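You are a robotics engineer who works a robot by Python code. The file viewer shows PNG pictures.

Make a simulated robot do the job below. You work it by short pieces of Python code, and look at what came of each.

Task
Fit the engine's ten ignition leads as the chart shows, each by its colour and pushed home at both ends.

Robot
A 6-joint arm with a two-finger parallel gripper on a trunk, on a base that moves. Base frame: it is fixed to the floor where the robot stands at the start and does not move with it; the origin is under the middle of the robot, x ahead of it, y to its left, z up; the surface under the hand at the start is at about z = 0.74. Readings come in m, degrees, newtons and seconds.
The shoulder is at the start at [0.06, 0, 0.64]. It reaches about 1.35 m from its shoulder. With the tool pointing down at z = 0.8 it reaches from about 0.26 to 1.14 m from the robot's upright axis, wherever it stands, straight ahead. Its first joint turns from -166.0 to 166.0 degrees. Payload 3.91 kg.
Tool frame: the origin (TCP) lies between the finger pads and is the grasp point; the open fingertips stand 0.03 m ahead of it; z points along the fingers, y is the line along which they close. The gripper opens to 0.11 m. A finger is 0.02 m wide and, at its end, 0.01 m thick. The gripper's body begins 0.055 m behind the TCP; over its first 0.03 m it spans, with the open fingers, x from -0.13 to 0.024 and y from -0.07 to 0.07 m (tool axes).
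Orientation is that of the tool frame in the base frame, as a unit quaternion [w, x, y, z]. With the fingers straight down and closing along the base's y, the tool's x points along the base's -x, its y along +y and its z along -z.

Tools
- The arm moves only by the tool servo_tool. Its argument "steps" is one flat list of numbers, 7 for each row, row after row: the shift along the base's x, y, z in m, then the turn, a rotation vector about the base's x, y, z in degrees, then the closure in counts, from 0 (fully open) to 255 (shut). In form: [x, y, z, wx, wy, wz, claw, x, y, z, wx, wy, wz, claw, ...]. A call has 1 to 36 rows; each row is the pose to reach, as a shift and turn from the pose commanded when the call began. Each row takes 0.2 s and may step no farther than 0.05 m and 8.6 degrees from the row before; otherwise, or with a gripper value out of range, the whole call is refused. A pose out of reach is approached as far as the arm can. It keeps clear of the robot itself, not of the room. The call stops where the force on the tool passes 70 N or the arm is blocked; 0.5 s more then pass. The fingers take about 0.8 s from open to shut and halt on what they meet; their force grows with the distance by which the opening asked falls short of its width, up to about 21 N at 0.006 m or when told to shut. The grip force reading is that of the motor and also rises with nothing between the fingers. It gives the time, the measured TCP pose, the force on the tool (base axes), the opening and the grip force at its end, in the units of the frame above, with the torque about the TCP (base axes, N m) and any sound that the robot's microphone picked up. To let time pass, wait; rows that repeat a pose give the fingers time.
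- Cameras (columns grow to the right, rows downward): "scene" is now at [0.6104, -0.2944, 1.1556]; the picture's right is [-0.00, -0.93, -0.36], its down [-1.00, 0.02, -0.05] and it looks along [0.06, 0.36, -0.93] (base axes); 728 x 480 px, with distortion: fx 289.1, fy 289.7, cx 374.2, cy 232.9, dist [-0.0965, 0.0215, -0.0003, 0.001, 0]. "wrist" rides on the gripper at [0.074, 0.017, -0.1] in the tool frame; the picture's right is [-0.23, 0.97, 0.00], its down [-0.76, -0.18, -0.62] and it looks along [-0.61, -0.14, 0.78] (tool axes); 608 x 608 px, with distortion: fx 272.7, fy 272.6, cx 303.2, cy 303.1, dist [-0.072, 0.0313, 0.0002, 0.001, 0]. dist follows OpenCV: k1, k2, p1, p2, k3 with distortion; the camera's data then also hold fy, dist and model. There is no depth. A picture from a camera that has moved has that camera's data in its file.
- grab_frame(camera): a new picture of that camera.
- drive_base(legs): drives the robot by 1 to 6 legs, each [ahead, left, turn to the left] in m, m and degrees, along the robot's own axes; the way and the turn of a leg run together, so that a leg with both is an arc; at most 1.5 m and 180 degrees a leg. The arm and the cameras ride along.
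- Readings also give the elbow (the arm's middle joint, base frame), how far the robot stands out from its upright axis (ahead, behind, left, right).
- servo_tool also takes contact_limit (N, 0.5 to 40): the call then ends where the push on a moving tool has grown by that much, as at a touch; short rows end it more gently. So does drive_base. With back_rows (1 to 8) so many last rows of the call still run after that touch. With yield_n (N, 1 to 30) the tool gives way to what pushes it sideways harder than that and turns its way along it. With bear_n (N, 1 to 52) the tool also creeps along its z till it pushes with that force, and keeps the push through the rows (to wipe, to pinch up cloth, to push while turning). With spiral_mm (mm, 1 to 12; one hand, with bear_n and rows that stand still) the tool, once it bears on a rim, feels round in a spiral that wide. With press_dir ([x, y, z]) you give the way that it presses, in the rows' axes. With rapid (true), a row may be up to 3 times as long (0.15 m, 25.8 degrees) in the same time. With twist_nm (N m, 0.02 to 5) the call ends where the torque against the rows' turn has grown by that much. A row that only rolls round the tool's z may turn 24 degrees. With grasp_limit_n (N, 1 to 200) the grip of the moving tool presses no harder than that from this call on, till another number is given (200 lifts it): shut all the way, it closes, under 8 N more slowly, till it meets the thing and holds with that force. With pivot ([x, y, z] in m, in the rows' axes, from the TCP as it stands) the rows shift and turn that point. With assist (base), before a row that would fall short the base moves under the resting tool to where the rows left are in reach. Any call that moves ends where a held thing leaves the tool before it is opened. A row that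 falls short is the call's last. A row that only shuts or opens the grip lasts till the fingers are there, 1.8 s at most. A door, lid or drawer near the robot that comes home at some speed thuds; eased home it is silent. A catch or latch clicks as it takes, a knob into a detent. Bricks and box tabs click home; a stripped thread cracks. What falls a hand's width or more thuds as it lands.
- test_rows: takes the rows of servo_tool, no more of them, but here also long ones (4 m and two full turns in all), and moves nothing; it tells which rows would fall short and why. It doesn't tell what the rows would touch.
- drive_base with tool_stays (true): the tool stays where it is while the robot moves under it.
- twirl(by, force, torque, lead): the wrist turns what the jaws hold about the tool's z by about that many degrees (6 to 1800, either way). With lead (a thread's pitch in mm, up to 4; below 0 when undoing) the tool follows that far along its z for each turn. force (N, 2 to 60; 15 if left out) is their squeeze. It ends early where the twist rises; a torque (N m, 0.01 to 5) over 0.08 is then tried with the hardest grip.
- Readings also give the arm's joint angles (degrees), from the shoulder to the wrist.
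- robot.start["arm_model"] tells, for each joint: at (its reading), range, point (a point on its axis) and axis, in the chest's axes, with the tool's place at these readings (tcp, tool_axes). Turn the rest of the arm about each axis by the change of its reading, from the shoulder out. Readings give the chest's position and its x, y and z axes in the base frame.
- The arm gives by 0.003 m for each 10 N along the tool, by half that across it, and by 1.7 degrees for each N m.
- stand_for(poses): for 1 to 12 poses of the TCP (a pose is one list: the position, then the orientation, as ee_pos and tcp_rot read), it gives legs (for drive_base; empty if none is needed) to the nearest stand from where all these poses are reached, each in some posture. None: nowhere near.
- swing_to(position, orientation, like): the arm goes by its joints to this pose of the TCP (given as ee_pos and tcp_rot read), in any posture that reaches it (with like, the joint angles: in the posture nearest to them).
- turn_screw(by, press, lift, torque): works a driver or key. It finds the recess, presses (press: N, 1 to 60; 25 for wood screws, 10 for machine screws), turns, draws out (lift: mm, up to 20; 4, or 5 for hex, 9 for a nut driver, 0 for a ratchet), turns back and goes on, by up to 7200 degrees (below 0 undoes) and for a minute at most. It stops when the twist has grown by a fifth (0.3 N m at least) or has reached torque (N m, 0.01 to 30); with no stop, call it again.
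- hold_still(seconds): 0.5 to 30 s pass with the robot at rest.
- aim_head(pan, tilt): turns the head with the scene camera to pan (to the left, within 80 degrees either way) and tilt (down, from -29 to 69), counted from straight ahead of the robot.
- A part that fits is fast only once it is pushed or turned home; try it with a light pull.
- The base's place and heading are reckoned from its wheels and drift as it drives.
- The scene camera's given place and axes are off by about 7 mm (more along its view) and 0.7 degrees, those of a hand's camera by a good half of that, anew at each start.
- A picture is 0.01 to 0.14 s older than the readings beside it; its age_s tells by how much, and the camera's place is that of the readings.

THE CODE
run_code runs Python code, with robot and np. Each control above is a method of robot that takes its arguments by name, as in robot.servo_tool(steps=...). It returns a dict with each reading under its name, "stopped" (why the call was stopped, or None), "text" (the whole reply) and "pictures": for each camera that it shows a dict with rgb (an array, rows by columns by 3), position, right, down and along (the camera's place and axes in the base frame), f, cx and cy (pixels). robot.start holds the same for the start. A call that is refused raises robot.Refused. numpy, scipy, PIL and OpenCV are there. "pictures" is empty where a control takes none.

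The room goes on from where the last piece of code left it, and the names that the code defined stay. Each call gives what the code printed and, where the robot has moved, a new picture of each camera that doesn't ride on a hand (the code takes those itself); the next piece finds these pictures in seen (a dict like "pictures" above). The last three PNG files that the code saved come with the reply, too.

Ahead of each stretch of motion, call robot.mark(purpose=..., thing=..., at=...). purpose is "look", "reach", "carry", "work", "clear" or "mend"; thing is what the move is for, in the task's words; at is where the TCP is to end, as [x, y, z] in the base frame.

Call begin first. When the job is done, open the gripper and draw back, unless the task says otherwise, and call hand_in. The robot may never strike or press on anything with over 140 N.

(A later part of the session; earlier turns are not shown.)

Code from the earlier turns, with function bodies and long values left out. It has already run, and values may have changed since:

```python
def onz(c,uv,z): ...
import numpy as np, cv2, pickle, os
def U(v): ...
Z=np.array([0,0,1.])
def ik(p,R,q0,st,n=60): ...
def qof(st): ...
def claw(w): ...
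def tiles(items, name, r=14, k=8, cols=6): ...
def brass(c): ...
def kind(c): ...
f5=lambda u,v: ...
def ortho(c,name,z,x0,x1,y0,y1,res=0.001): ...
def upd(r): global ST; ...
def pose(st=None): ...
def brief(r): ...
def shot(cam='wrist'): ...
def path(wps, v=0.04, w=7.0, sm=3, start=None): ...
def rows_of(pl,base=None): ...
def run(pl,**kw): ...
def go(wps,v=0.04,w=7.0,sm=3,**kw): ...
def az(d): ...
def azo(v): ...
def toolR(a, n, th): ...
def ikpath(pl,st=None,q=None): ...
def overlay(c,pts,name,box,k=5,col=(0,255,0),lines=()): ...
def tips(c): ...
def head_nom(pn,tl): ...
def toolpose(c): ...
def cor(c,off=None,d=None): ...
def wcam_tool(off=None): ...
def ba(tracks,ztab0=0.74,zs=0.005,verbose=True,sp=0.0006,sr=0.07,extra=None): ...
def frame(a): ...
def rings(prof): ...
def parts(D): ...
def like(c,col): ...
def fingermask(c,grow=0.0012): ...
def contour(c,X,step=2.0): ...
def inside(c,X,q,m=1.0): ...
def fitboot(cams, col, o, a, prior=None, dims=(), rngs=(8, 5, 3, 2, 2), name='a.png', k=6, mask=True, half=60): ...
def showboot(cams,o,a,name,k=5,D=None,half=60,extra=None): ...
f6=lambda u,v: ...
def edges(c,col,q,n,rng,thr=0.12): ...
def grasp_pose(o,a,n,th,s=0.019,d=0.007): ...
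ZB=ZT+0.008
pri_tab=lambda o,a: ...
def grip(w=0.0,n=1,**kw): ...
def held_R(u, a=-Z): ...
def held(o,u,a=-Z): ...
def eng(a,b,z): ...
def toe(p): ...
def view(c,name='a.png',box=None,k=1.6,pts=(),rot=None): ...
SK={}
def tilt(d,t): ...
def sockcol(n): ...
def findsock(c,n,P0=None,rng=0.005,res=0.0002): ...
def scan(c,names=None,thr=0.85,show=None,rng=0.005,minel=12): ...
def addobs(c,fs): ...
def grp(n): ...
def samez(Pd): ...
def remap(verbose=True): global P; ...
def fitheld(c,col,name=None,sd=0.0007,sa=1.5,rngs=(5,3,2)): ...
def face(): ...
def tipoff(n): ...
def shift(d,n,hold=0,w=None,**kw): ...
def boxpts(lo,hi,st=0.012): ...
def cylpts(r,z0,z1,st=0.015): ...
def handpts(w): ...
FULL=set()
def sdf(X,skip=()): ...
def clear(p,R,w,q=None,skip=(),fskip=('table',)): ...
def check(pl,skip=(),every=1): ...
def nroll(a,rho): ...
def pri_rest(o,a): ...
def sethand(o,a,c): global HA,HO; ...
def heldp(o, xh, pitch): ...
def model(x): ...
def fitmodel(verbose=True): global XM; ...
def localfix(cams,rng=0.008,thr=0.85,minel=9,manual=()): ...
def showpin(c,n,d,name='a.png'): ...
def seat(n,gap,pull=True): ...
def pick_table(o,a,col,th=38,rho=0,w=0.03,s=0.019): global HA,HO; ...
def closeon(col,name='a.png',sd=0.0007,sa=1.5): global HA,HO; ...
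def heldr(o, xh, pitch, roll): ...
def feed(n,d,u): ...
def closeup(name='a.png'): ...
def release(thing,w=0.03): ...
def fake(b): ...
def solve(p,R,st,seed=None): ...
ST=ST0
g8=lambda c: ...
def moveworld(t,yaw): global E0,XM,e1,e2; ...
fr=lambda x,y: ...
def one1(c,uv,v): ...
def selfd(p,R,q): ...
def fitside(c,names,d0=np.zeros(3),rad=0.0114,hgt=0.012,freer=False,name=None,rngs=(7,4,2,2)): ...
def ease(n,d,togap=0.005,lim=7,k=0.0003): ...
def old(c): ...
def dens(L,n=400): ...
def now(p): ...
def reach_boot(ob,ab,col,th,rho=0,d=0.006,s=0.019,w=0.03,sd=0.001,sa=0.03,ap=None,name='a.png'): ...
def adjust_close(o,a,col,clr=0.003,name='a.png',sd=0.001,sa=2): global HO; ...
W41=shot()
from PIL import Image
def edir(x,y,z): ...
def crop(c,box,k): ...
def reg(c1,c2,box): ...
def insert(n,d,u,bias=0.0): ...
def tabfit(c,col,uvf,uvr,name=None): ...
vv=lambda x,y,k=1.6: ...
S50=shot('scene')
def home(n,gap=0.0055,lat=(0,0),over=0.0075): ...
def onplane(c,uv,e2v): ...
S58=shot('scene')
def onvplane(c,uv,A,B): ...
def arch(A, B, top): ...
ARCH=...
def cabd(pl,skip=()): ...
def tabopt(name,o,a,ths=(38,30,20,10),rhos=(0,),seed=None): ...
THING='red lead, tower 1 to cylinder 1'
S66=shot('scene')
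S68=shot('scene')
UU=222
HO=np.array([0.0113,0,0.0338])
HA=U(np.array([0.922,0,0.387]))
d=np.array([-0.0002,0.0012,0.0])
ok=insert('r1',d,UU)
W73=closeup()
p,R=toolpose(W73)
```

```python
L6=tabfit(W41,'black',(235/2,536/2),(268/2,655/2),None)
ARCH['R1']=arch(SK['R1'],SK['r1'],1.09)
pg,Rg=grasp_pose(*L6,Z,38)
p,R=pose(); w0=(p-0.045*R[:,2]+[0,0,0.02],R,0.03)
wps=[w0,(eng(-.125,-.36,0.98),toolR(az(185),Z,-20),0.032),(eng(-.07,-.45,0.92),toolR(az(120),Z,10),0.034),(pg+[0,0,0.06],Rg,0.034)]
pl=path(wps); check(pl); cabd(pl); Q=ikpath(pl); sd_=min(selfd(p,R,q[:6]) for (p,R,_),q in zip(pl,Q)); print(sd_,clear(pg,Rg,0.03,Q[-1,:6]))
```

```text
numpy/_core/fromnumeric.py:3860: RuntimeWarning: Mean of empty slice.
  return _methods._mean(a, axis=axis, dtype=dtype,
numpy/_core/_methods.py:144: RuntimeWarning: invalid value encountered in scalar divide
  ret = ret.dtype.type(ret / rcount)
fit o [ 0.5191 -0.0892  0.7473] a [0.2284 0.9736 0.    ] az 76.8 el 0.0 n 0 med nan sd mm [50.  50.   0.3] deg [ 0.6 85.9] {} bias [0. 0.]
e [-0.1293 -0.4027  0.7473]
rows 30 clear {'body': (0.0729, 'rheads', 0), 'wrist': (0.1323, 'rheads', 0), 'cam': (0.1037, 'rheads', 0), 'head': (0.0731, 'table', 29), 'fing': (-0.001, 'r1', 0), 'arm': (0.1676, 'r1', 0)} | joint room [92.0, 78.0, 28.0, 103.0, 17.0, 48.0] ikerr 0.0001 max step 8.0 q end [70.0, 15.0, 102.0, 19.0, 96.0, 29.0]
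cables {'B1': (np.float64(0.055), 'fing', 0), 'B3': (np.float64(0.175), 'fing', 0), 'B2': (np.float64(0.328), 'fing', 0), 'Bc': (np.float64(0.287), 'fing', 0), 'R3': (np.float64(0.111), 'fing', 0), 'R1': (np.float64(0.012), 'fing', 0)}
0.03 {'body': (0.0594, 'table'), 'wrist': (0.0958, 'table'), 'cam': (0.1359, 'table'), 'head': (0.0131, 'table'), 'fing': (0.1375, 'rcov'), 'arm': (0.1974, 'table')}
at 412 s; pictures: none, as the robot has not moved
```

```python
print(toe(onz(cor(W41),(197,258),ZB)), toe(onz(cor(S68),(165,386),ZB)))
o0=onz(cor(W41),(197,258),ZB)
cc=cor(W41); o,a,_=fitboot([cc],'black',o0,az(72),prior=pri_tab,rngs=(12,8,6,4,3,2),name='a.png',half=60,k=5); print(toe(o)); L6=(o,a)
pg,Rg=grasp_pose(*L6,Z,38)
wps=[w0,(eng(-.125,-.36,0.98),toolR(az(185),Z,-20),0.032),(eng(-.07,-.45,0.92),toolR(az(120),Z,10),0.034),(pg+[0,0,0.06],Rg,0.034)]
pl=path(wps); check(pl); cabd(pl); Q=ikpath(pl); sd_=min(selfd(p,R,q[:6]) for (p,R,_),q in zip(pl,Q)); print(sd_,clear(pg,Rg,0.03,Q[-1,:6]))
```

```text
[-0.0407 -0.4107  0.7473] [-0.0452 -0.4139  0.7473]
fit o [ 0.5995 -0.1298  0.7473] a [0.2637 0.9646 0.002 ] az 74.7 el 0.1 n 80 med 0.33 sd mm [0.2 0.3 0.3] deg [0.6 0.6] {} bias [1.3 0.3]
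[-0.0398 -0.4125  0.7473]
rows 30 clear {'body': (0.073, 'rheads', 0), 'wrist': (0.1324, 'rheads', 0), 'cam': (0.1038, 'rheads', 0), 'head': (0.0728, 'table', 29), 'fing': (-0.001, 'r1', 0), 'arm': (0.1677, 'r1', 0)} | joint room [92.0, 78.0, 28.0, 103.0, 17.0, 48.0] ikerr 0.0001 max step 8.0 q end [65.0, 21.0, 94.0, 23.0, 96.0, 35.0]
cables {'B1': (np.float64(0.055), 'fing', 0), 'B3': (np.float64(0.175), 'fing', 0), 'B2': (np.float64(0.328), 'fing', 0), 'Bc': (np.float64(0.288), 'fing', 0), 'R3': (np.float64(0.112), 'fing', 0), 'R1': (np.float64(0.012), 'fing', 0)}
0.03 {'body': (0.0592, 'table'), 'wrist': (0.0955, 'table'), 'cam': (0.1358, 'table'), 'head': (0.0128, 'table'), 'fing': (0.1476, 'rcov'), 'arm': (0.1811, 'r1')}
at 412 s; pictures: a.png
```

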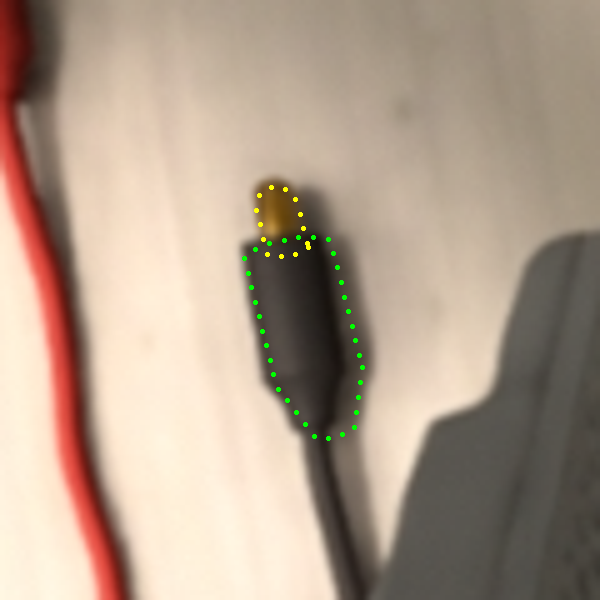

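```python
L6=(eng(-0.0415,-0.411,ZB),az(72)); pg,Rg=grasp_pose(*L6,Z,38); wps[-1]=(pg+[0,0,0.06],Rg,0.034)
r=shift([0,0,0.007],2,hold=0)
w0=release(THING); p,R=pose(); wps[0]=(p-0.045*R[:,2]+[0,0,0.02],R,0.03); W74=closeup('b.png')
THING='black lead, red distributor centre to its coil'
robot.mark(purpose='reach',thing=THING,at=pg.tolist())
r=run(path(wps)); W75=shot()
o,a,_=fitboot([cor(W75)],'black',*L6,prior=pri_tab,rngs=(6,4,3,2),name='a.png',half=110,k=4); print(toe(o))
```

```text
t 412.4 stop None p [0.5897, 0.0534, 0.9368] F [-4.8, -1.9, 3.9] T [0.09, -0.14, 0.04] w 0.0155 21.1 q [67.5, -1.6, 0.0, 119.7, 60.7, 96.0, -123.8] out [0.44, 0.305, 0.305, 0.559]
  >> joints allow a turn about the tool's z of: [290.0, -40.0]
t 413.8 stop None p [0.5896, 0.0531, 0.9364] F [-0.6, 1.1, -0.2] T [0.05, 0.0, -0.02] w 0.0303 0.0 q [67.6, -1.5, 0.0, 119.7, 60.9, 96.1, -123.8] out [0.445, 0.305, 0.305, 0.56]
  >> mean force: [0.02, 0.64, 0.64] | joints allow a turn about the tool's z of: [290.0, -40.0]
t 420.3 stop None p [0.5908, -0.154, 0.829] F [0.0, 0.2, 0.6] T [-0.01, 0.0, 0.02] w 0.0344 0.1 q [65.9, 19.8, 0.0, 95.1, 24.4, 95.7, 36.6] out [0.459, 0.305, 0.305, 0.761]
  >> joints allow a turn about the tool's z of: [130.0, -200.0]
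fit o [ 0.5993 -0.1264  0.7473] a [ 0.2789  0.9603 -0.0017] az 73.8 el -0.1 n 105 med 0.10 sd mm [0.1 0.1 0.3] deg [0.6 0.3] {} bias [-0.3  0. ]
[-0.0411 -0.4094  0.7473]
at 420 s; pictures: scene, b.png, a.png
```

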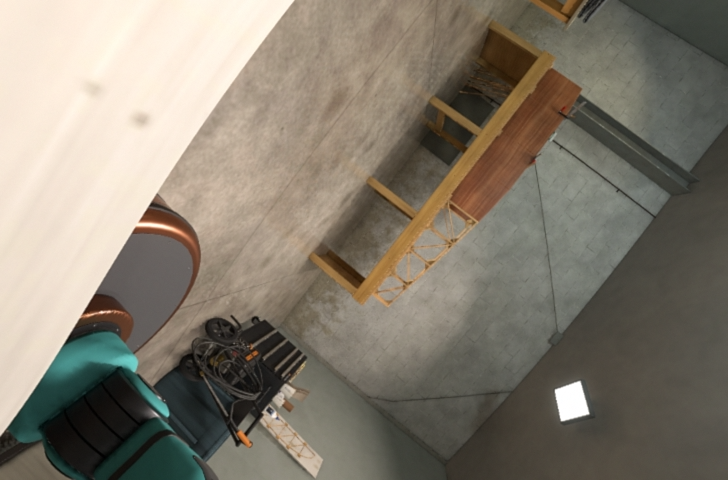

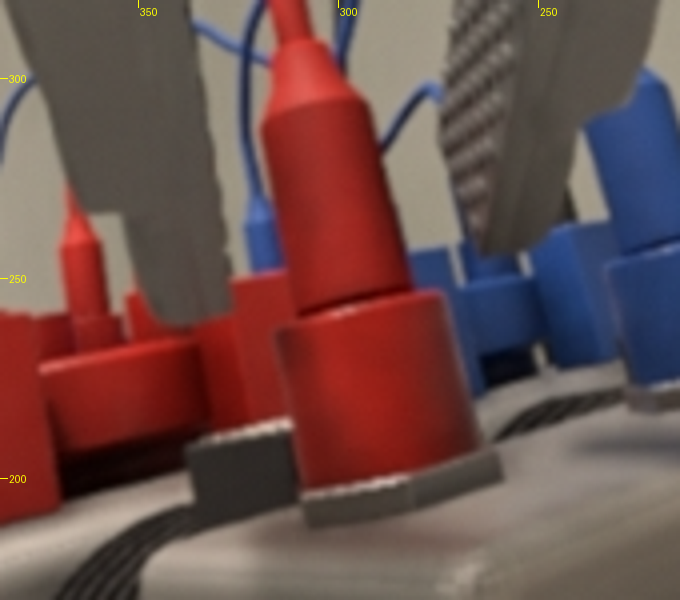

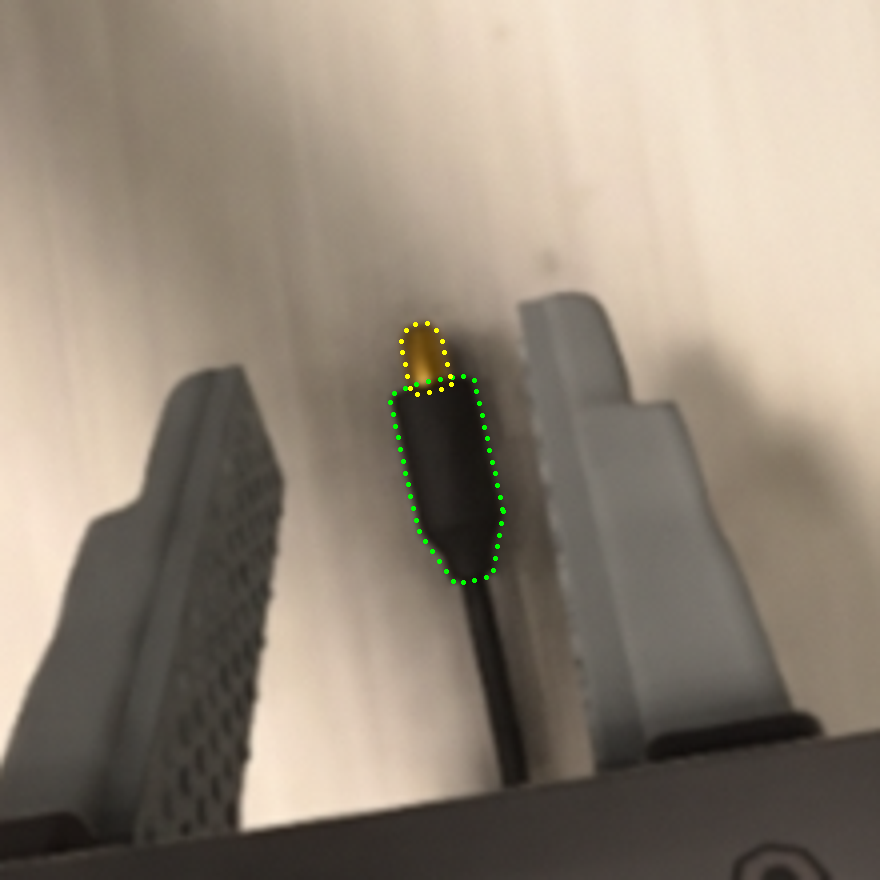

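```python
c,o,a=pick_table(o,a,'black',w=0.03); c=adjust_close(o,a,'black',clr=0.002,sd=0.0007,sa=1.5); print(HO,HA)
f0=face(); UU=152
wps=[(*heldr(f0+0.03*Z,73,0,-3),0),(*heldr(eng(-.07,-.42,.86),73,0,-38),0),(*heldr(eng(-.14,-.37,.97),72,12,-80),0),(*heldr(eng(-.17,-.26,1.04),70,35,-90),0),(*heldr(eng(-.16,-.14,1.06),66,52,-90),0)]
pl=path(wps); check(pl); cabd(pl)
wps2=[(*heldr(eng(-.11,-.045,1.035),63,72,-90),0),(*held(SK['Rc']+0.045*Z,UU),0)]
pl2=path(wps2,start=pl[-1][:2],v=0.03); check(pl2); cabd(pl2)
Q=ikpath(pl+pl2); print(np.round(Q[::4],1)); print(min(selfd(p,R,q[:6]) for (p,R,_),q in zip(pl+pl2,Q)))
for u in (135,145,152,160,170,180): print(u,clear(*held(SK['Rc'],u),0.03)); cabd([(*held(SK['Rc'],u),0.03)],skip=('B1','B2','B3','Bc'))
```

```text
t 421.6 stop None p [0.5899, -0.157, 0.7775] F [-0.3, -0.5, -1.0] T [0.02, 0.01, 0.0] w 0.0308 0.0 q [65.6, 21.8, 0.0, 97.8, 23.2, 90.8, 33.4] out [0.46, 0.305, 0.305, 0.762]
  >> joints allow a turn about the tool's z of: [130.0, -200.0]
t 422.9 stop stopped in row 3: the force on the tool changed by as much as was asked; the commanded pose now lies on the row's line, as far along as the tool got p [0.5908, -0.1541, 0.7693] F [1.2, 0.6, 2.3] T [0.1, 0.03, -0.02] w 0.0307 0.2 q [65.6, 22.1, 0.0, 98.2, 23.2, 90.3, 33.2] out [0.46, 0.305, 0.305, 0.761]
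  >> joints allow a turn about the tool's z of: [130.0, -200.0] | stopped in row 3: the force on the tool changed by as much as was asked; the commanded pose now lies on the row's line, as far along as the tool got
finger low 0.7396
fit o [ 0.5994 -0.1253  0.7474] a [ 0.2818  0.9595 -0.0031] az 73.6 el -0.2 n 126 med 0.12 sd mm [0.1 0.1 0.3] deg [0.5 0.2] {} bias [-0.5  0. ]
before closing [ 0.0104 -0.      0.0358] [ 0.7891 -0.002   0.6143]
theta 37.89759776065658
corner clearance mm 3.9 shift [ 0. -0.  0.]
t 423.5 stop None p [0.5903, -0.1561, 0.7701] F [-2.6, 1.2, 3.0] T [0.04, 0.07, 0.05] w 0.0143 20.8 q [65.6, 22.2, 0.0, 98.1, 23.1, 90.5, 33.3] out [0.46, 0.305, 0.305, 0.762]
  >> mean force: [-0.59, 1.01, 2.05] | joints allow a turn about the tool's z of: [130.0, -200.0]
fit o [ 0.599  -0.1269  0.748 ] a [ 0.2744  0.9615 -0.0127] az 74.1 el -0.7 n 66 med 0.13 sd mm [0.1 0.2 0.7] deg [1.1 0.4] {} bias [-0.5  0. ]
in tool [0.0104 0.0001 0.0361] [ 0.7812 -0.0082  0.6242] shift mm (a,n,y) [ 0.3 -0.3  0.1] lean [-0.7 -0.5]
corner clearance mm 4.1
[0.0106 0.     0.0359] [0.7891 0.     0.6143]
rows 21 clear {'body': (0.0688, 'table', 0), 'wrist': (0.1072, 'table', 0), 'cam': (0.1472, 'table', 0), 'head': (0.0225, 'table', 0), 'fing': (0.0979, 'r1', 17), 'arm': (0.1488, 'table', 0)} | joint room [81.0, 54.0, 23.0, 94.0, 22.0, 129.0] ikerr 0.0001 max step 6.0 q end [64.0, -30.0, 124.0, 60.0, 68.0, -38.0]
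cables {'B1': (np.float64(0.122), 'fing', 18), 'B3': (np.float64(0.22), 'fing', 20), 'B2': (np.float64(0.307), 'fing', 20), 'Bc': (np.float64(0.272), 'fing', 20), 'R3': (np.float64(0.145), 'fing', 20), 'R1': (np.float64(0.064), 'fing', 19)}
rows 9 clear {'body': (0.0946, 'dist', 8), 'wrist': (0.1215, 'cR', 8), 'cam': (0.0663, 'cR', 8), 'head': (0.1432, 'R3', 8), 'fing': (0.0211, 'R1', 8), 'arm': (0.1631, 'cR', 8)} | joint room [102.0, 51.0, 20.0, 105.0, 50.0, 135.0] ikerr 0.0001 max step 18.0 q end [12.0, -28.0, 127.0, -23.0, 32.0, 30.0]
cables {'B1': (np.float64(0.101), 'fing', 8), 'B3': (np.float64(0.098), 'fing', 8), 'B2': (np.float64(0.154), 'fing', 8), 'Bc': (np.float64(0.128), 'fing', 8), 'R3': (np.float64(0.028), 'fing', 8), 'R1': (np.float64(0.02), 'fing', 8)}
[[ 65.9  21.6  98.   24.   90.5  32.6   0. ]
 [ 71.9  15.  101.6  38.6  88.   14.9   0. ]
 [ 78.1   7.8 108.3  55.1  88.5  -8.5   0. ]
 [ 82.9  -0.2 115.3  68.9  93.3 -31.1   0. ]
 [ 78.9 -16.9 120.9  68.3  86.2 -43.3   0. ]
 [ 64.2 -29.6 123.9  60.4  67.7 -37.7   0. ]
 [ 40.8 -32.8 125.4  39.9  44.1 -22.4   0. ]
 [ 13.5 -28.5 126.7 -18.   31.4  25.3   0. ]]
0.057
135 {'body': (0.0483, 'dist'), 'wrist': (0.0853, 'cR'), 'cam': (0.0509, 'cR'), 'head': (0.1081, 'R1'), 'fing': (0.0045, 'R1')}
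cables {'R3': (np.float64(0.036), 'fing', 0), 'R1': (np.float64(0.022), 'fing', 0)}
145 {'body': (0.049, 'dist'), 'wrist': (0.0802, 'cR'), 'cam': (0.0371, 'cR'), 'head': (0.1121, 'R1'), 'fing': (0.0064, 'R1')}
cables {'R3': (np.float64(0.033), 'fing', 0), 'R1': (np.float64(0.024), 'fing', 0)}
152 {'body': (0.0508, 'dist'), 'wrist': (0.0784, 'cR'), 'cam': (0.0307, 'cR'), 'head': (0.1106, 'R3'), 'fing': (0.0068, 'Rc')}
cables {'R3': (np.float64(0.031), 'fing', 0), 'R1': (np.float64(0.025), 'fing', 0)}
160 {'body': (0.0526, 'cR'), 'wrist': (0.0772, 'cR'), 'cam': (0.0282, 'cR'), 'head': (0.107, 'R3'), 'fing': (0.0068, 'Rc')}
cables {'R3': (np.float64(0.028), 'fing', 0), 'R1': (np.float64(0.026), 'head', 0)}
170 {'body': (0.0497, 'dist'), 'wrist': (0.079, 'cR'), 'cam': (0.0294, 'cR'), 'head': (0.102, 'R3'), 'fing': (0.0068, 'Rc')}
cables {'R3': (np.float64(0.025), 'fing', 0), 'R1': (np.float64(0.016), 'head', 0)}
180 {'body': (0.0484, 'dist'), 'wrist': (0.0823, 'cR'), 'cam': (0.0331, 'cR'), 'head': (0.097, 'R3'), 'fing': (0.0052, 'R3')}
cables {'R3': (np.float64(0.023), 'fing', 0), 'R1': (np.float64(0.007), 'head', 0)}
at 424 s; pictures: scene, a.png
```

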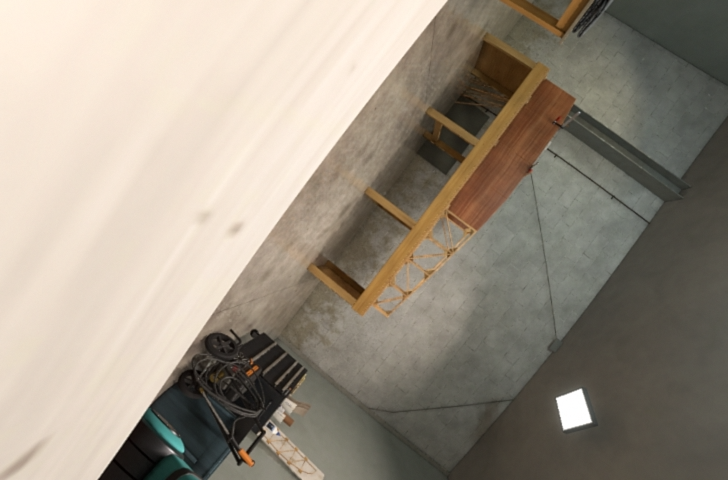

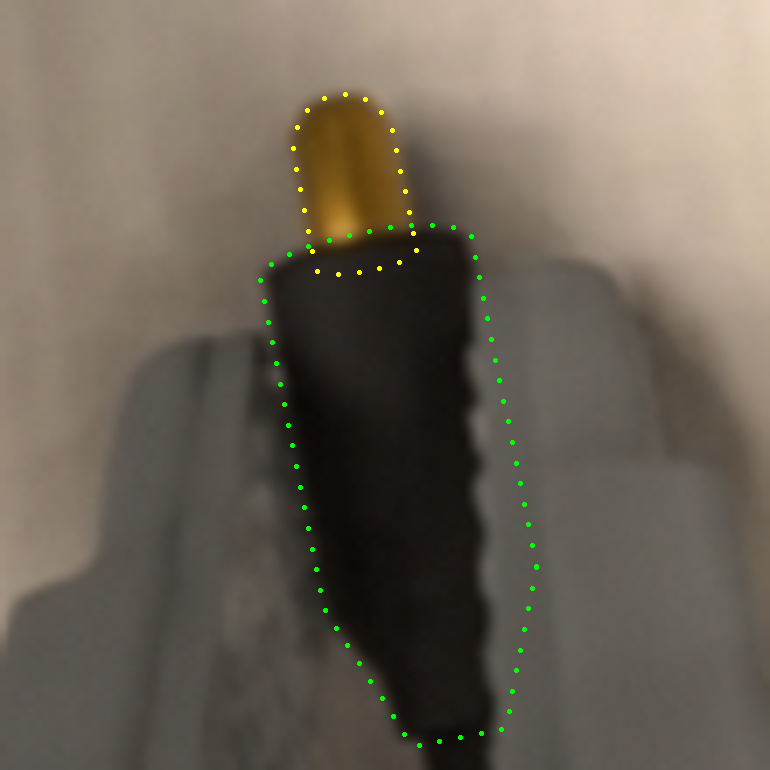

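```python
UU=147
wps=[(*heldr(f0+0.03*Z,73,0,-3),0),(*heldr(eng(-.07,-.42,.86),73,0,-38),0),(*heldr(eng(-.145,-.37,.97),72,12,-80),0),(*heldr(eng(-.175,-.26,1.04),68,35,-90),0),(*heldr(eng(-.165,-.14,1.055),62,52,-90),0),(*heldr(eng(-.135,-.065,1.045),59,66,-90),0)]
pl=path(wps); check(pl); cabd(pl)
robot.mark(purpose='carry',thing=THING,at=held(SK['Rc']+0.045*Z,UU)[0].tolist())
r=run(pl); W76=shot(); S76=shot('scene'); view(W76,'a.png')
```

```text
rows 24 clear {'body': (0.0687, 'table', 0), 'wrist': (0.107, 'table', 0), 'cam': (0.147, 'table', 0), 'head': (0.0225, 'table', 0), 'fing': (0.1001, 'r1', 17), 'arm': (0.1486, 'table', 0)} | joint room [81.0, 49.0, 21.0, 94.0, 22.0, 129.0] ikerr 0.0001 max step 10.0 q end [38.0, -35.0, 126.0, 33.0, 41.0, -12.0]
cables {'B1': (np.float64(0.128), 'fing', 18), 'B3': (np.float64(0.179), 'fing', 23), 'B2': (np.float64(0.239), 'fing', 23), 'Bc': (np.float64(0.212), 'fing', 23), 'R3': (np.float64(0.096), 'fing', 23), 'R1': (np.float64(0.066), 'fing', 23)}
t 429.0 stop None p [0.6089, 0.2303, 1.0719] F [0.1, 0.3, -0.3] T [0.03, 0.0, -0.02] w 0.0143 21.1 q [38.4, -34.9, 0.0, 126.1, 34.2, 40.8, -13.1] out [0.456, 0.305, 0.305, 0.311]
  >> joints allow a turn about the tool's z of: [180.0, -160.0]
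at 430 s; pictures: scene, a.png
```

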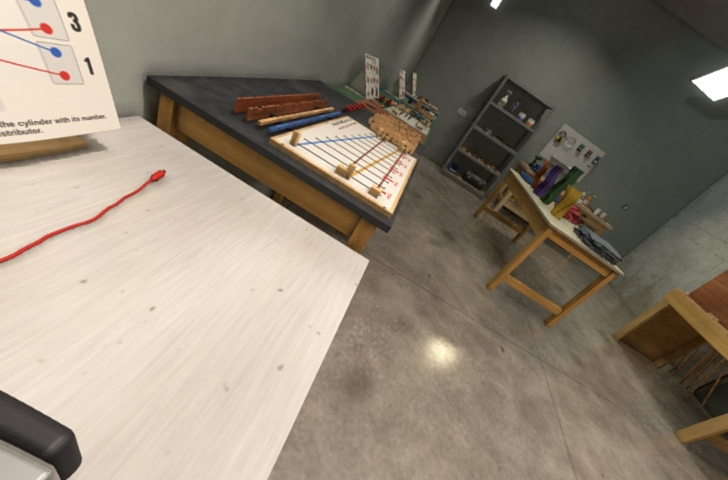

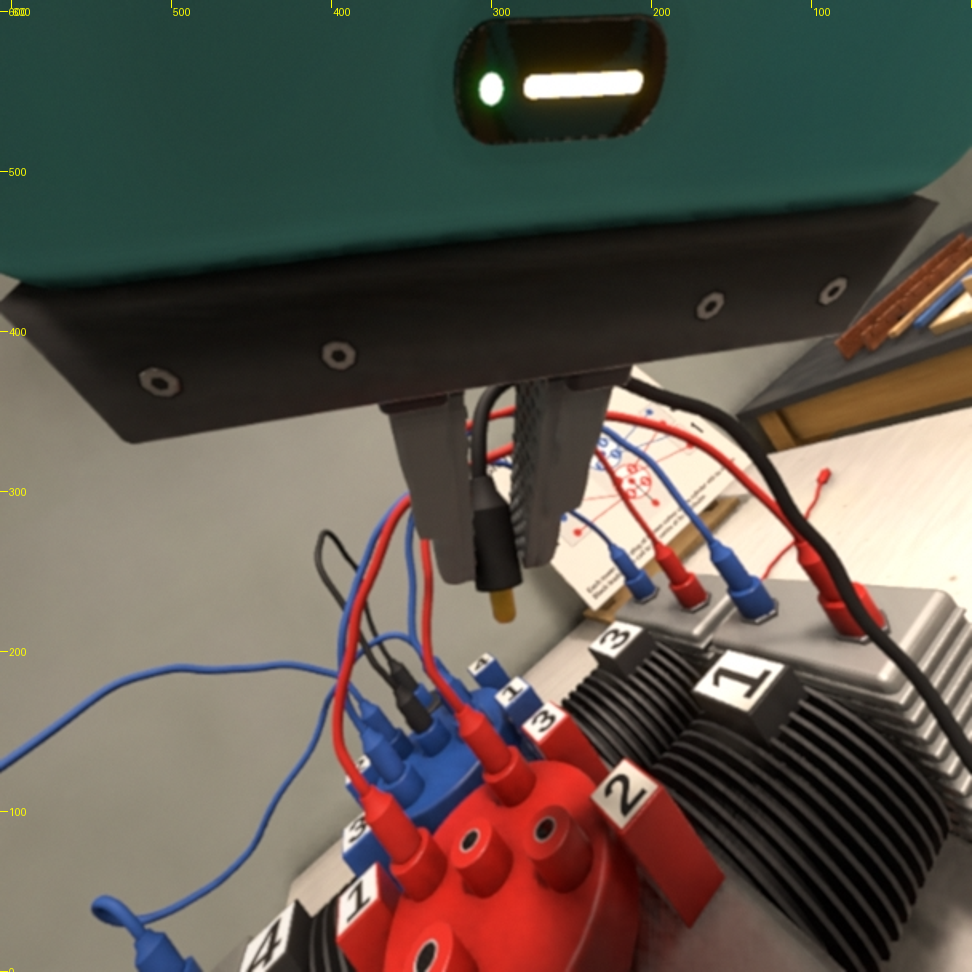

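```python
for xy in [(800,535),(750,478),(680,432),(600,412),(470,425),(395,520),(355,620),(338,720),(365,790)]: print(toe(onvplane(cor(W76),vv(*xy),SK['R1'],SK['r1'])))
wps2=[(*heldr(eng(-.09,-.018,1.02),58,80,-90),0),(*held(SK['Rc']+0.045*Z,UU),0)]
r=run(path(wps2,v=0.025)); W77=shot(); S77=shot('scene')
d=localfix([W77]); ho,ha=fitheld(W77,'black',name='c.png'); view(W77,'a.png')
```

```text
[-0.1007 -0.217   0.9548]
[-0.099  -0.2102  0.9962]
[-0.0945 -0.192   1.0373]
[-0.0873 -0.1637  1.0688]
[-0.0735 -0.1084  1.0993]
[-0.0601 -0.0549  1.0822]
[-0.0496 -0.0132  1.0538]
[-0.0411  0.0209  1.0186]
[-0.0386  0.0308  0.9822]
t 435.7 stop None p [0.7018, 0.2818, 1.0199] F [-0.1, 0.9, -0.3] T [0.03, -0.04, 0.02] w 0.0143 21.1 q [9.1, -27.3, 0.0, 126.4, -31.7, 35.2, 41.3] out [0.546, 0.305, 0.305, 0.305]
  >> joints allow a turn about the tool's z of: [130.0, -210.0]
{'Rc': (0.95, [0.0, -0.6]), 'R4': (0.96, [0.2, -1.2]), 'R2': (0.98, [0.2, -0.4])}
true minus read, mm [-1.   1.7  0.8] sd [0.5 0.4 0.4] rot [-0.02  0.01  0.  ] res [0.2 0.2 0.2]
fit o [0.7207 0.2701 0.9894] a [ 0.0206 -0.0168 -0.9996] az 320.9 el -88.5 n 69 med 0.13 sd mm [0.5 0.5 0.2] deg [0.7 0.9] {} bias [-0.4 -0.5]
in tool [0.0105 0.0003 0.0363] [ 0.7738 -0.0086  0.6334] shift mm (a,n,y) [ 0.1 -0.4  0.3] lean [-1.4 -0.5]
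at 437 s; pictures: scene, c.png, a.png
```

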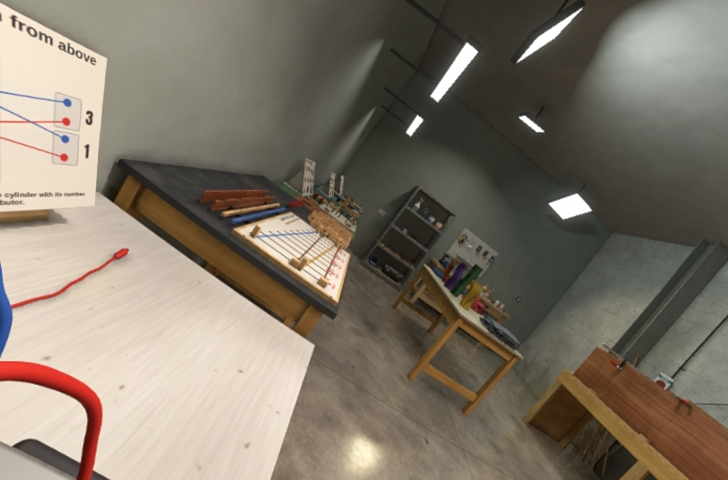

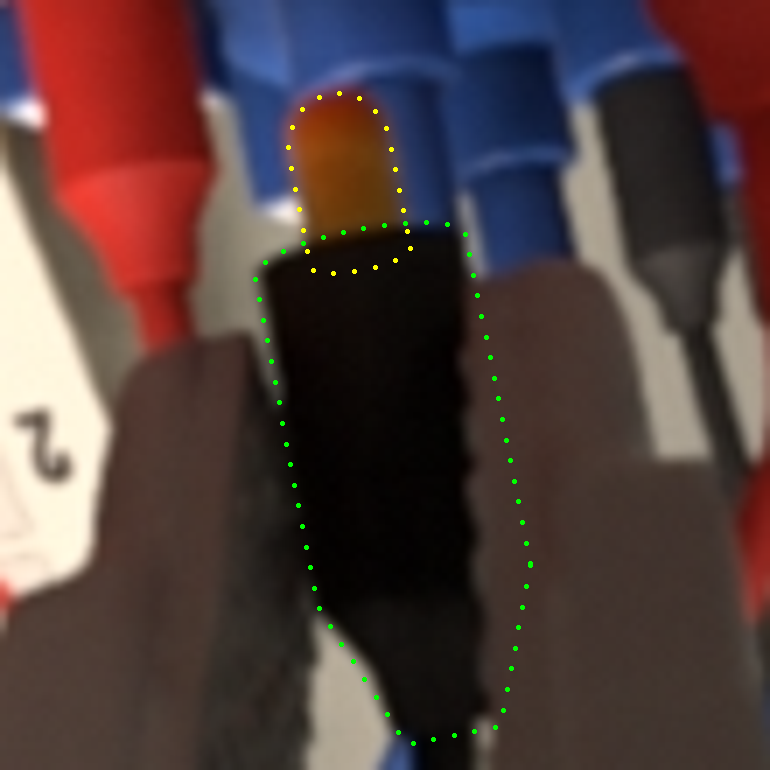

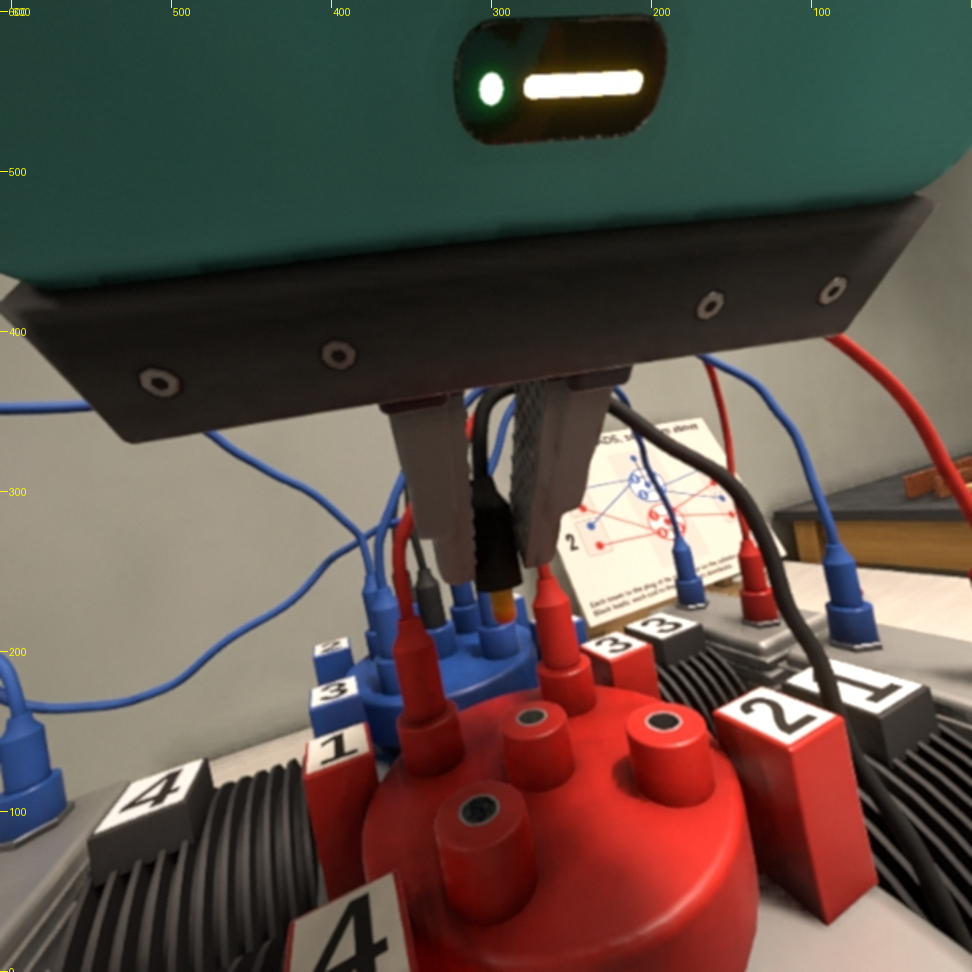

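```python
ARCH['R1']=np.array([eng(*x) for x in [(-.1007,-.217,.955),(-.099,-.21,.996),(-.0945,-.192,1.037),(-.087,-.164,1.069),(-.08,-.136,1.09),(-.0735,-.108,1.099),(-.067,-.08,1.094),(-.06,-.055,1.082),(-.05,-.013,1.054),(-.041,.021,1.019),(-.0386,.031,.982)]])
def home(n,gap=0.0055,lat=(0,0),over=0.007):
    st=[]
    for f in [.2,.4,.6,.8,1,1]: st+=[lat[0],lat[1],-(gap+over)*f,0,0,0,255]
    r=upd(robot.servo_tool(steps=st,contact_limit=26)); brief(r)
    if 'snap' not in r['text']: print('NO SNAP'); return False
    fz=r['ft_force'][2]; z=r['ee_pos'][2]; up=max(fz,0)*(0.00042 if n[0] in 'BR' else 0.00033)+0.0025
    r=shift([0,0,up+(0.001 if r['stopped'] else 0)],3,hold=2); print('rose mm',round((r['ee_pos'][2]-z)*1e3,1))
    FULL.add(n); return True
d=np.array([-0.0003,0.0009,0.0003])
ok=insert('Rc',d,UU,bias=0.0012); print(ok); W78=closeup(); S78=shot('scene')
p,R=toolpose(W78); print((p+R@HO-SK['Rc'])*1e3)
```

```text
t 438.7 stop None p [0.6987, 0.2811, 0.9934] F [-0.8, -0.9, -0.8] T [0.01, 0.0, 0.01] w 0.0143 20.9 q [9.1, -27.0, 0.0, 129.0, -34.4, 33.4, 44.3] out [0.544, 0.305, 0.305, 0.305]
  >> joints allow a turn about the tool's z of: [130.0, -210.0]
t 440.2 stop None p [0.6993, 0.2808, 0.9823] F [2.6, 0.6, 5.2] T [-0.03, -0.16, 0.05] w 0.0143 20.7 q [9.3, -26.8, 0.0, 130.1, -35.6, 31.7, 45.7] out [0.545, 0.305, 0.305, 0.305]
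  >> joints allow a turn about the tool's z of: [120.0, -210.0]
gap mm 8.1
t 441.6 stop None p [0.7, 0.2796, 0.9739] F [3.0, -1.8, 16.2] T [-0.24, -0.36, 0.0] w 0.0143 20.6 q [9.1, -26.7, 0.0, 131.2, -38.0, 30.6, 48.1] out [0.545, 0.305, 0.305, 0.305]
  >> joints allow a turn about the tool's z of: [120.0, -220.0] | heard: snap
t 442.7 stop None p [0.7012, 0.28, 0.9745] F [0.1, 1.9, -6.6] T [0.11, 0.06, 0.01] w 0.0143 21.0 q [9.4, -26.5, 0.0, 130.6, -35.6, 31.6, 45.9] out [0.546, 0.305, 0.305, 0.305]
  >> mean force: [0.76, 1.21, -4.63] | joints allow a turn about the tool's z of: [120.0, -220.0]
rose mm 0.6
True
[-0.4125 -0.9229 -0.1791]
at 443 s; pictures: scene, a.png
```

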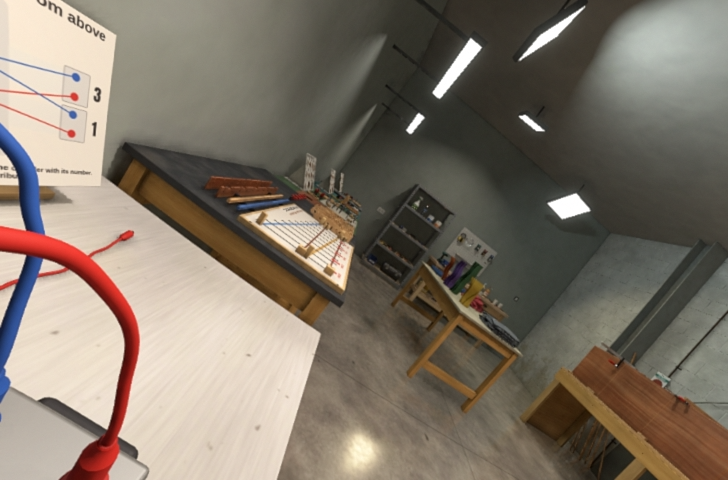

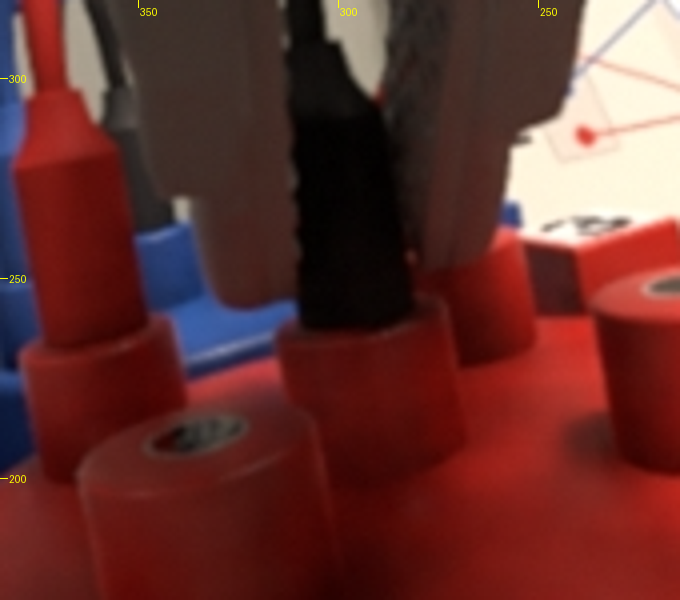

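```python
SH=np.array(ST['chest position']); print(SH,toe(SH),ST['elbow'])
def armpts(p,R):
    Wc=p-0.205*R[:,2]; v=Wc-SH; L=np.linalg.norm(v); l1,l2=0.5946,0.5493; x=(l1*l1-l2*l2+L*L)/(2*L); h=np.sqrt(max(l1*l1-x*x,0)); vu=v/L; up=U(Z-vu*vu[2])
    E=SH+vu*x+up*h; return E,Wc
print(armpts(*pose()))
def cabd(pl,skip=()):
    best={}
    for i,(p,R,w) in enumerate(pl):
        hp={k:p+X@R.T for k,X in handpts(max(w,0.015)).items()}; E,Wc=armpts(p,R); hp['arm']=E+(Wc-E)*np.linspace(0,1,40)[:,None]
        for k,Y in hp.items():
            for n,A in ARCH.items():
                if n in skip: continue
                dmin=np.sqrt(((Y[:,None]-A[None])**2).sum(2).min())-(0.06 if k=='arm' else 0)
                if dmin<best.get(n,(9,))[0]: best[n]=(round(float(dmin),3),k,i)
    print('cables',{k:v for k,v in best.items() if v[0]<0.07})
# left side: hanging boot and plugs
abL=edir(0,np.cos(np.radians(68)),-np.sin(np.radians(68))); obL=eng(-0.055,0.33,0.777)
via=[(eng(-.2,.15,1.05),toolR(az(140),Z,-45),0.03),(eng(-.15,.37,.92),toolR(az(120),Z,-45),0.03)]
for th in (15,25,35):
  for rho in (-25,-40,-55):
    pg,Rg=grasp_pose(obL,abL,nroll(abL,rho),th,d=0.006); q=ikpath(path(via+[(pg,Rg,0.03)]))[-1]
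    print(th,rho,'u',round(azo(-Rg[:,2])),np.round(q[:6]),round(q[6],4),selfd(pg,Rg,q[:6]),{k:v for k,v in clear(pg,Rg,0.03,q[:6]).items() if v[0]<0.05})
HOs,HAs=HO.copy(),HA.copy()
for th,ho_ in ((20,[0.0113,0,0.033]),(31,[0.0106,0,0.0337])):
  HO=np.array(ho_); HA=np.array([np.cos(np.radians(th)),0,np.sin(np.radians(th))])
  for n in('r4','r2'):
    for u in (90,100,110,120,130,150):
        P_=held(SK[n],u); q=ikpath(path(via[:1]+[(*P_,0.03)]))[-1]; print(th,n,u,np.round(q[:6]),selfd(*P_,q[:6]),{k:v for k,v in clear(*P_,0.03,q[:6]).items() if v[0]<0.05},end=' '); cabd([(*P_,0.03)])
HO,HA=HOs,HAs
```

```text
[0.2511 0.4265 0.6403] [-0.5614 -0.0139  0.6403] [0.0314, 0.4631, 1.1878]
(array([0.0341, 0.4665, 1.1924]), array([0.5669, 0.3683, 1.1017]))
15 -25 u 99 [-31.  14. 113. -51.  84. 142.] 0.0 0.047 {'fing': (0.0284, 'lcov')}
15 -40 u 116 [-33.  10. 119. -62.  75. 144.] 0.0 0.051 {'fing': (0.0249, 'lcov')}
15 -55 u 132 [-34.   6. 126. -75.  66. 147.] 0.0 0.054 {'body': (0.042, 'table'), 'head': (0.0431, 'lheads'), 'fing': (0.0227, 'lcov')}
25 -25 u 102 [-29.  11. 113. -45.  77. 138.] 0.0 0.051 {'head': (0.0497, 'lheads'), 'fing': (0.0284, 'lcov')}
25 -40 u 120 [-31.   7. 119. -55.  68. 138.] 0.0 0.055 {'head': (0.0379, 'lheads'), 'fing': (0.0249, 'lcov')}
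25 -55 u 136 [-32.   3. 126. -67.  58. 139.] 0.0 0.057 {'body': (0.0434, 'lheads'), 'head': (0.0278, 'lheads'), 'fing': (0.0203, 'lcov')}
35 -25 u 106 [-27.   8. 113. -38.  71. 133.] 0.0 0.055 {'head': (0.0344, 'lheads'), 'fing': (0.0284, 'lcov')}
35 -40 u 125 [-28.   4. 119. -47.  61. 130.] 0.0 0.057 {'body': (0.0441, 'lcov'), 'head': (0.024, 'lheads'), 'fing': (0.0249, 'lcov')}
35 -55 u 141 [-29.   1. 125. -57.  50. 129.] 0.0 0.057 {'body': (0.0313, 'lheads'), 'head': (0.0148, 'r2'), 'fing': (0.018, 'lcov')}
20 r4 90 [-21.  13. 104. -63.  98. 122.] 0.038 {'body': (0.0436, 'b2'), 'fing': (0.0054, 'r4')} cables {'B2': (0.023, 'fing', 0)}
20 r4 100 [-22.  10. 108. -67.  90. 119.] 0.048 {'body': (0.0352, 'b2'), 'fing': (0.0054, 'r4')} cables {'B2': (0.018, 'fing', 0)}
20 r4 110 [-22.   6. 112. -72.  81. 117.] 0.055 {'body': (0.0239, 'r2'), 'cam': (0.0493, 'lcov'), 'fing': (0.0015, 'b2')} cables {'B2': (0.012, 'fing', 0)}
20 r4 120 [-22.   3. 116. -76.  73. 115.] 0.057 {'body': (0.0183, 'r2'), 'cam': (0.0322, 'lcov'), 'fing': (-0.0058, 'b2')} cables {'B2': (0.006, 'fing', 0)}
20 r4 130 [-21.  -1. 120. -81.  63. 114.] 0.057 {'body': (0.0145, 'b2'), 'wrist': (0.0484, 'lheads'), 'cam': (0.013, 'lcov'), 'fing': (-0.0068, 'b2')} cables {'B2': (0.004, 'fing', 0)}
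20 r4 150 [-16.  -7. 126. -92.  42. 112.] 0.057 {'body': (0.0087, 'b2'), 'wrist': (0.0309, 'r2'), 'cam': (-0.0126, 'lheads'), 'fing': (-0.0058, 'b2')} cables {'B2': (0.005, 'fing', 0)}
20 r2 90 [-29.   5. 114. -59. 102. 127.] 0.028 {'fing': (0.0054, 'r2')} cables {'B2': (0.041, 'fing', 0)}
20 r2 100 [-30.   2. 118. -63.  96. 124.] 0.04 {'fing': (0.0054, 'r2')} cables {'B2': (0.043, 'fing', 0)}
20 r2 110 [-31.  -2. 121. -68.  88. 121.] 0.049 {'fing': (0.0054, 'r2')} cables {'B2': (0.046, 'fing', 0)}
20 r2 120 [-31.  -5. 125. -72.  80. 118.] 0.055 {'fing': (0.0054, 'r2')} cables {'B2': (0.05, 'fing', 0)}
20 r2 130 [-31.  -9. 129. -77.  72. 115.] 0.057 {'fing': (0.0054, 'r2')} cables {'B2': (0.054, 'fing', 0)}
20 r2 150 [-27. -17. 135. -86.  51. 110.] 0.057 {'fing': (0.0054, 'r2')} cables {'B2': (0.061, 'fing', 0)}
31 r4 90 [-19.  11. 102. -55.  93. 119.] 0.045 {'body': (0.0389, 'b2'), 'fing': (0.0055, 'r4')} cables {'B2': (0.023, 'fing', 0)}
31 r4 100 [-20.   8. 106. -58.  85. 115.] 0.053 {'body': (0.0315, 'b2'), 'fing': (0.0055, 'r4')} cables {'B2': (0.018, 'fing', 0)}
31 r4 110 [-20.   5. 109. -61.  77. 111.] 0.057 {'body': (0.0236, 'b2'), 'fing': (0.0015, 'b2')} cables {'B2': (0.012, 'fing', 0)}
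31 r4 120 [-20.   2. 113. -65.  68. 107.] 0.057 {'body': (0.0173, 'b2'), 'cam': (0.0476, 'lcov'), 'fing': (-0.0059, 'b2')} cables {'B2': (0.005, 'fing', 0)}
31 r4 130 [-19.  -2. 117. -67.  59. 102.] 0.057 {'body': (0.0131, 'b2'), 'cam': (0.0323, 'lheads'), 'fing': (-0.0081, 'b2')} cables {'B2': (0.004, 'fing', 0)}
31 r4 150 [-14.  -7. 122. -71.  38.  92.] 0.057 {'body': (0.0071, 'b2'), 'cam': (0.0111, 'lheads'), 'fing': (-0.0056, 'b2')} cables {'B2': (0.004, 'fing', 0)}
31 r2 90 [-27.   3. 112. -51.  97. 124.] 0.039 {'fing': (0.0055, 'r2')} cables {'B2': (0.041, 'fing', 0)}
31 r2 100 [-28.  -0. 115. -55.  90. 120.] 0.047 {'fing': (0.0055, 'r2')} cables {'B2': (0.042, 'fing', 0)}
31 r2 110 [-29.  -4. 119. -59.  83. 115.] 0.054 {'fing': (0.0055, 'r2')} cables {'B2': (0.044, 'fing', 0)}
31 r2 120 [-29.  -7. 122. -62.  76. 111.] 0.057 {'fing': (0.0055, 'r2')} cables {'B2': (0.048, 'fing', 0)}
31 r2 130 [-28. -10. 125. -65.  67. 106.] 0.057 {'fing': (0.0055, 'r2')} cables {'B2': (0.052, 'fing', 0)}
31 r2 150 [-24. -17. 131. -69.  48.  95.] 0.057 {'fing': (0.0055, 'r2')} cables {'B2': (0.059, 'fing', 0)}
at 443 s; pictures: none, as the robot has not moved
```

```python
for S_,uf,ur in((S58,(232,168),(222,179)),(S50,(277,207),(268,220)),(S66,(234,164),(225,174))):
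    c=cor(S_); o=onz(c,uf,ZB); a=az(252); o,a,_=fitboot([c],'red',o,a,prior=lambda o,a:[(o[2]-ZB)/0.0003,a[2]/0.01,(azo(a)-252)/5],rngs=(4,3,2),name=None,mask=False); print(toe(o))
L3r=(o,az(252))
ARCH['Rc']=np.array([eng(*x) for x in [(-.067,.003,.98),(-.07,-.01,1.015),(-.08,-.04,1.02),(-.09,-.07,1.0),(-.105,-.1,.96),(-.12,-.12,.9)]])
pg,Rg=grasp_pose(*L3r,Z,38)
p,R=pose(); w0=(p-0.045*R[:,2]+[0,0,0.02],R,0.026)
wps=[w0,(eng(-.21,-.08,1.07),toolR(az(170),Z,-42),0.03),(eng(-.18,-.36,1.06),toolR(az(205),Z,-12),0.032),(eng(.06,-.63,.96),toolR(az(238),Z,22),0.034),(pg+[0,0,0.06],Rg,0.034)]
pl=path(wps,v=0.045); check(pl); cabd(pl); Q=ikpath(pl); sd_=min(selfd(p,R,q[:6]) for (p,R,_),q in zip(pl,Q)); print(sd_,clear(pg,Rg,0.03,Q[-1,:6])); cabd([(pg,Rg,0.03)])
```

```text
fit o [ 0.7539 -0.4881  0.7473] a [-0.0951 -0.9955  0.0021] az 264.5 el 0.1 n 36 med 0.08 sd mm [0.5 0.8 0.3] deg [0.6 1.5] {} bias [0.2 0.1]
[ 0.2306 -0.6937  0.7473]
fit o [ 0.7534 -0.4872  0.7473] a [-0.1001 -0.995   0.0011] az 264.3 el 0.1 n 38 med 0.08 sd mm [0.4 0.7 0.3] deg [0.6 1.3] {} bias [0.2 0. ]
[ 0.2299 -0.6931  0.7473]
fit o [ 0.7558 -0.4882  0.7473] a [-0.1112 -0.9938  0.002 ] az 263.6 el 0.1 n 30 med 0.11 sd mm [0.6 1.1 0.3] deg [0.6 1.9] {} bias [0.2 0.1]
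[ 0.2323 -0.6931  0.7473]
rows 27 clear {'body': (0.0189, 'chart', 26), 'wrist': (0.0642, 'chart', 26), 'cam': (0.0481, 'cR', 0), 'head': (0.0056, 'chart', 26), 'fing': (-0.0039, 'Rc', 0), 'arm': (0.0753, 'chart2', 26)} | joint room [99.0, 48.0, 17.0, 128.0, 28.0, 58.0] ikerr 0.0001 max step 23.0 q end [53.0, 38.0, 65.0, -36.0, 57.0, -111.0]
cables {'B1': (0.064, 'arm', 26), 'R3': (0.037, 'fing', 0), 'R1': (0.029, 'fing', 0), 'Rc': (0.008, 'fing', 0)}
0.05 {'body': (0.0177, 'chart'), 'wrist': (0.0423, 'chart'), 'cam': (0.0828, 'chart'), 'head': (0.0024, 'chart'), 'fing': (0.0525, 'chart'), 'arm': (0.0753, 'chart2')}
cables {'B1': (0.062, 'arm', 0), 'R1': (0.045, 'arm', 0)}
at 443 s; pictures: none, as the robot has not moved
```

```python
L3r=(eng(0.231,-0.693,ZB),az(264))
for dy in (0,5,10):
  for th in (38,42):
    pg,Rg=grasp_pose(L3r[0],az(264+dy),Z,th); q=ikpath(path(wps[:-1]+[(pg,Rg,0.03)]))[-1,:6]; print(dy,th,np.round(q),clear(pg,Rg,0.03,q)); cabd([(pg,Rg,0.03)])
# chart edges from pictures
im=Image.fromarray(S58['rgb']).crop((0,40,300,300)).resize((1200,1040),Image.LANCZOS); im.save('a.png')
```

```text
0 38 [  54.   37.   74.  -35.   44. -119.] {'body': (0.0304, 'chart'), 'wrist': (0.066, 'chart'), 'cam': (0.0913, 'chart'), 'head': (0.0131, 'table'), 'fing': (0.0584, 'chart'), 'arm': (0.0854, 'chart')}
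cables {'R1': (0.061, 'arm', 0)}
0 42 [  54.   36.   76.  -42.   41. -113.] {'body': (0.032, 'chart'), 'wrist': (0.0682, 'chart'), 'cam': (0.0935, 'chart'), 'head': (0.0021, 'table'), 'fing': (0.0589, 'chart'), 'arm': (0.0843, 'chart')}
cables {'R1': (0.056, 'arm', 0)}
5 38 [  55.   36.   76.  -33.   40. -125.] {'body': (0.0359, 'chart'), 'wrist': (0.0748, 'chart'), 'cam': (0.092, 'chart'), 'head': (0.0131, 'table'), 'fing': (0.0607, 'chart'), 'arm': (0.0953, 'r1')}
cables {'R1': (0.067, 'arm', 0)}
5 42 [  55.   36.   78.  -40.   37. -119.] {'body': (0.038, 'chart'), 'wrist': (0.0778, 'chart'), 'cam': (0.0951, 'chart'), 'head': (0.0021, 'table'), 'fing': (0.0614, 'chart'), 'arm': (0.093, 'r1')}
cables {'R1': (0.063, 'arm', 0)}
10 38 [  56.   36.   77.  -30.   37. -132.] {'body': (0.0418, 'chart'), 'wrist': (0.0837, 'chart'), 'cam': (0.0927, 'chart'), 'head': (0.0131, 'table'), 'fing': (0.0632, 'chart'), 'arm': (0.1016, 'r1')}
cables {}
10 42 [  55.   35.   79.  -37.   33. -125.] {'body': (0.0444, 'chart'), 'wrist': (0.087, 'table'), 'cam': (0.0966, 'chart'), 'head': (0.0021, 'table'), 'fing': (0.0641, 'chart'), 'arm': (0.0995, 'r1')}
cables {}
at 443 s; pictures: a.png
```

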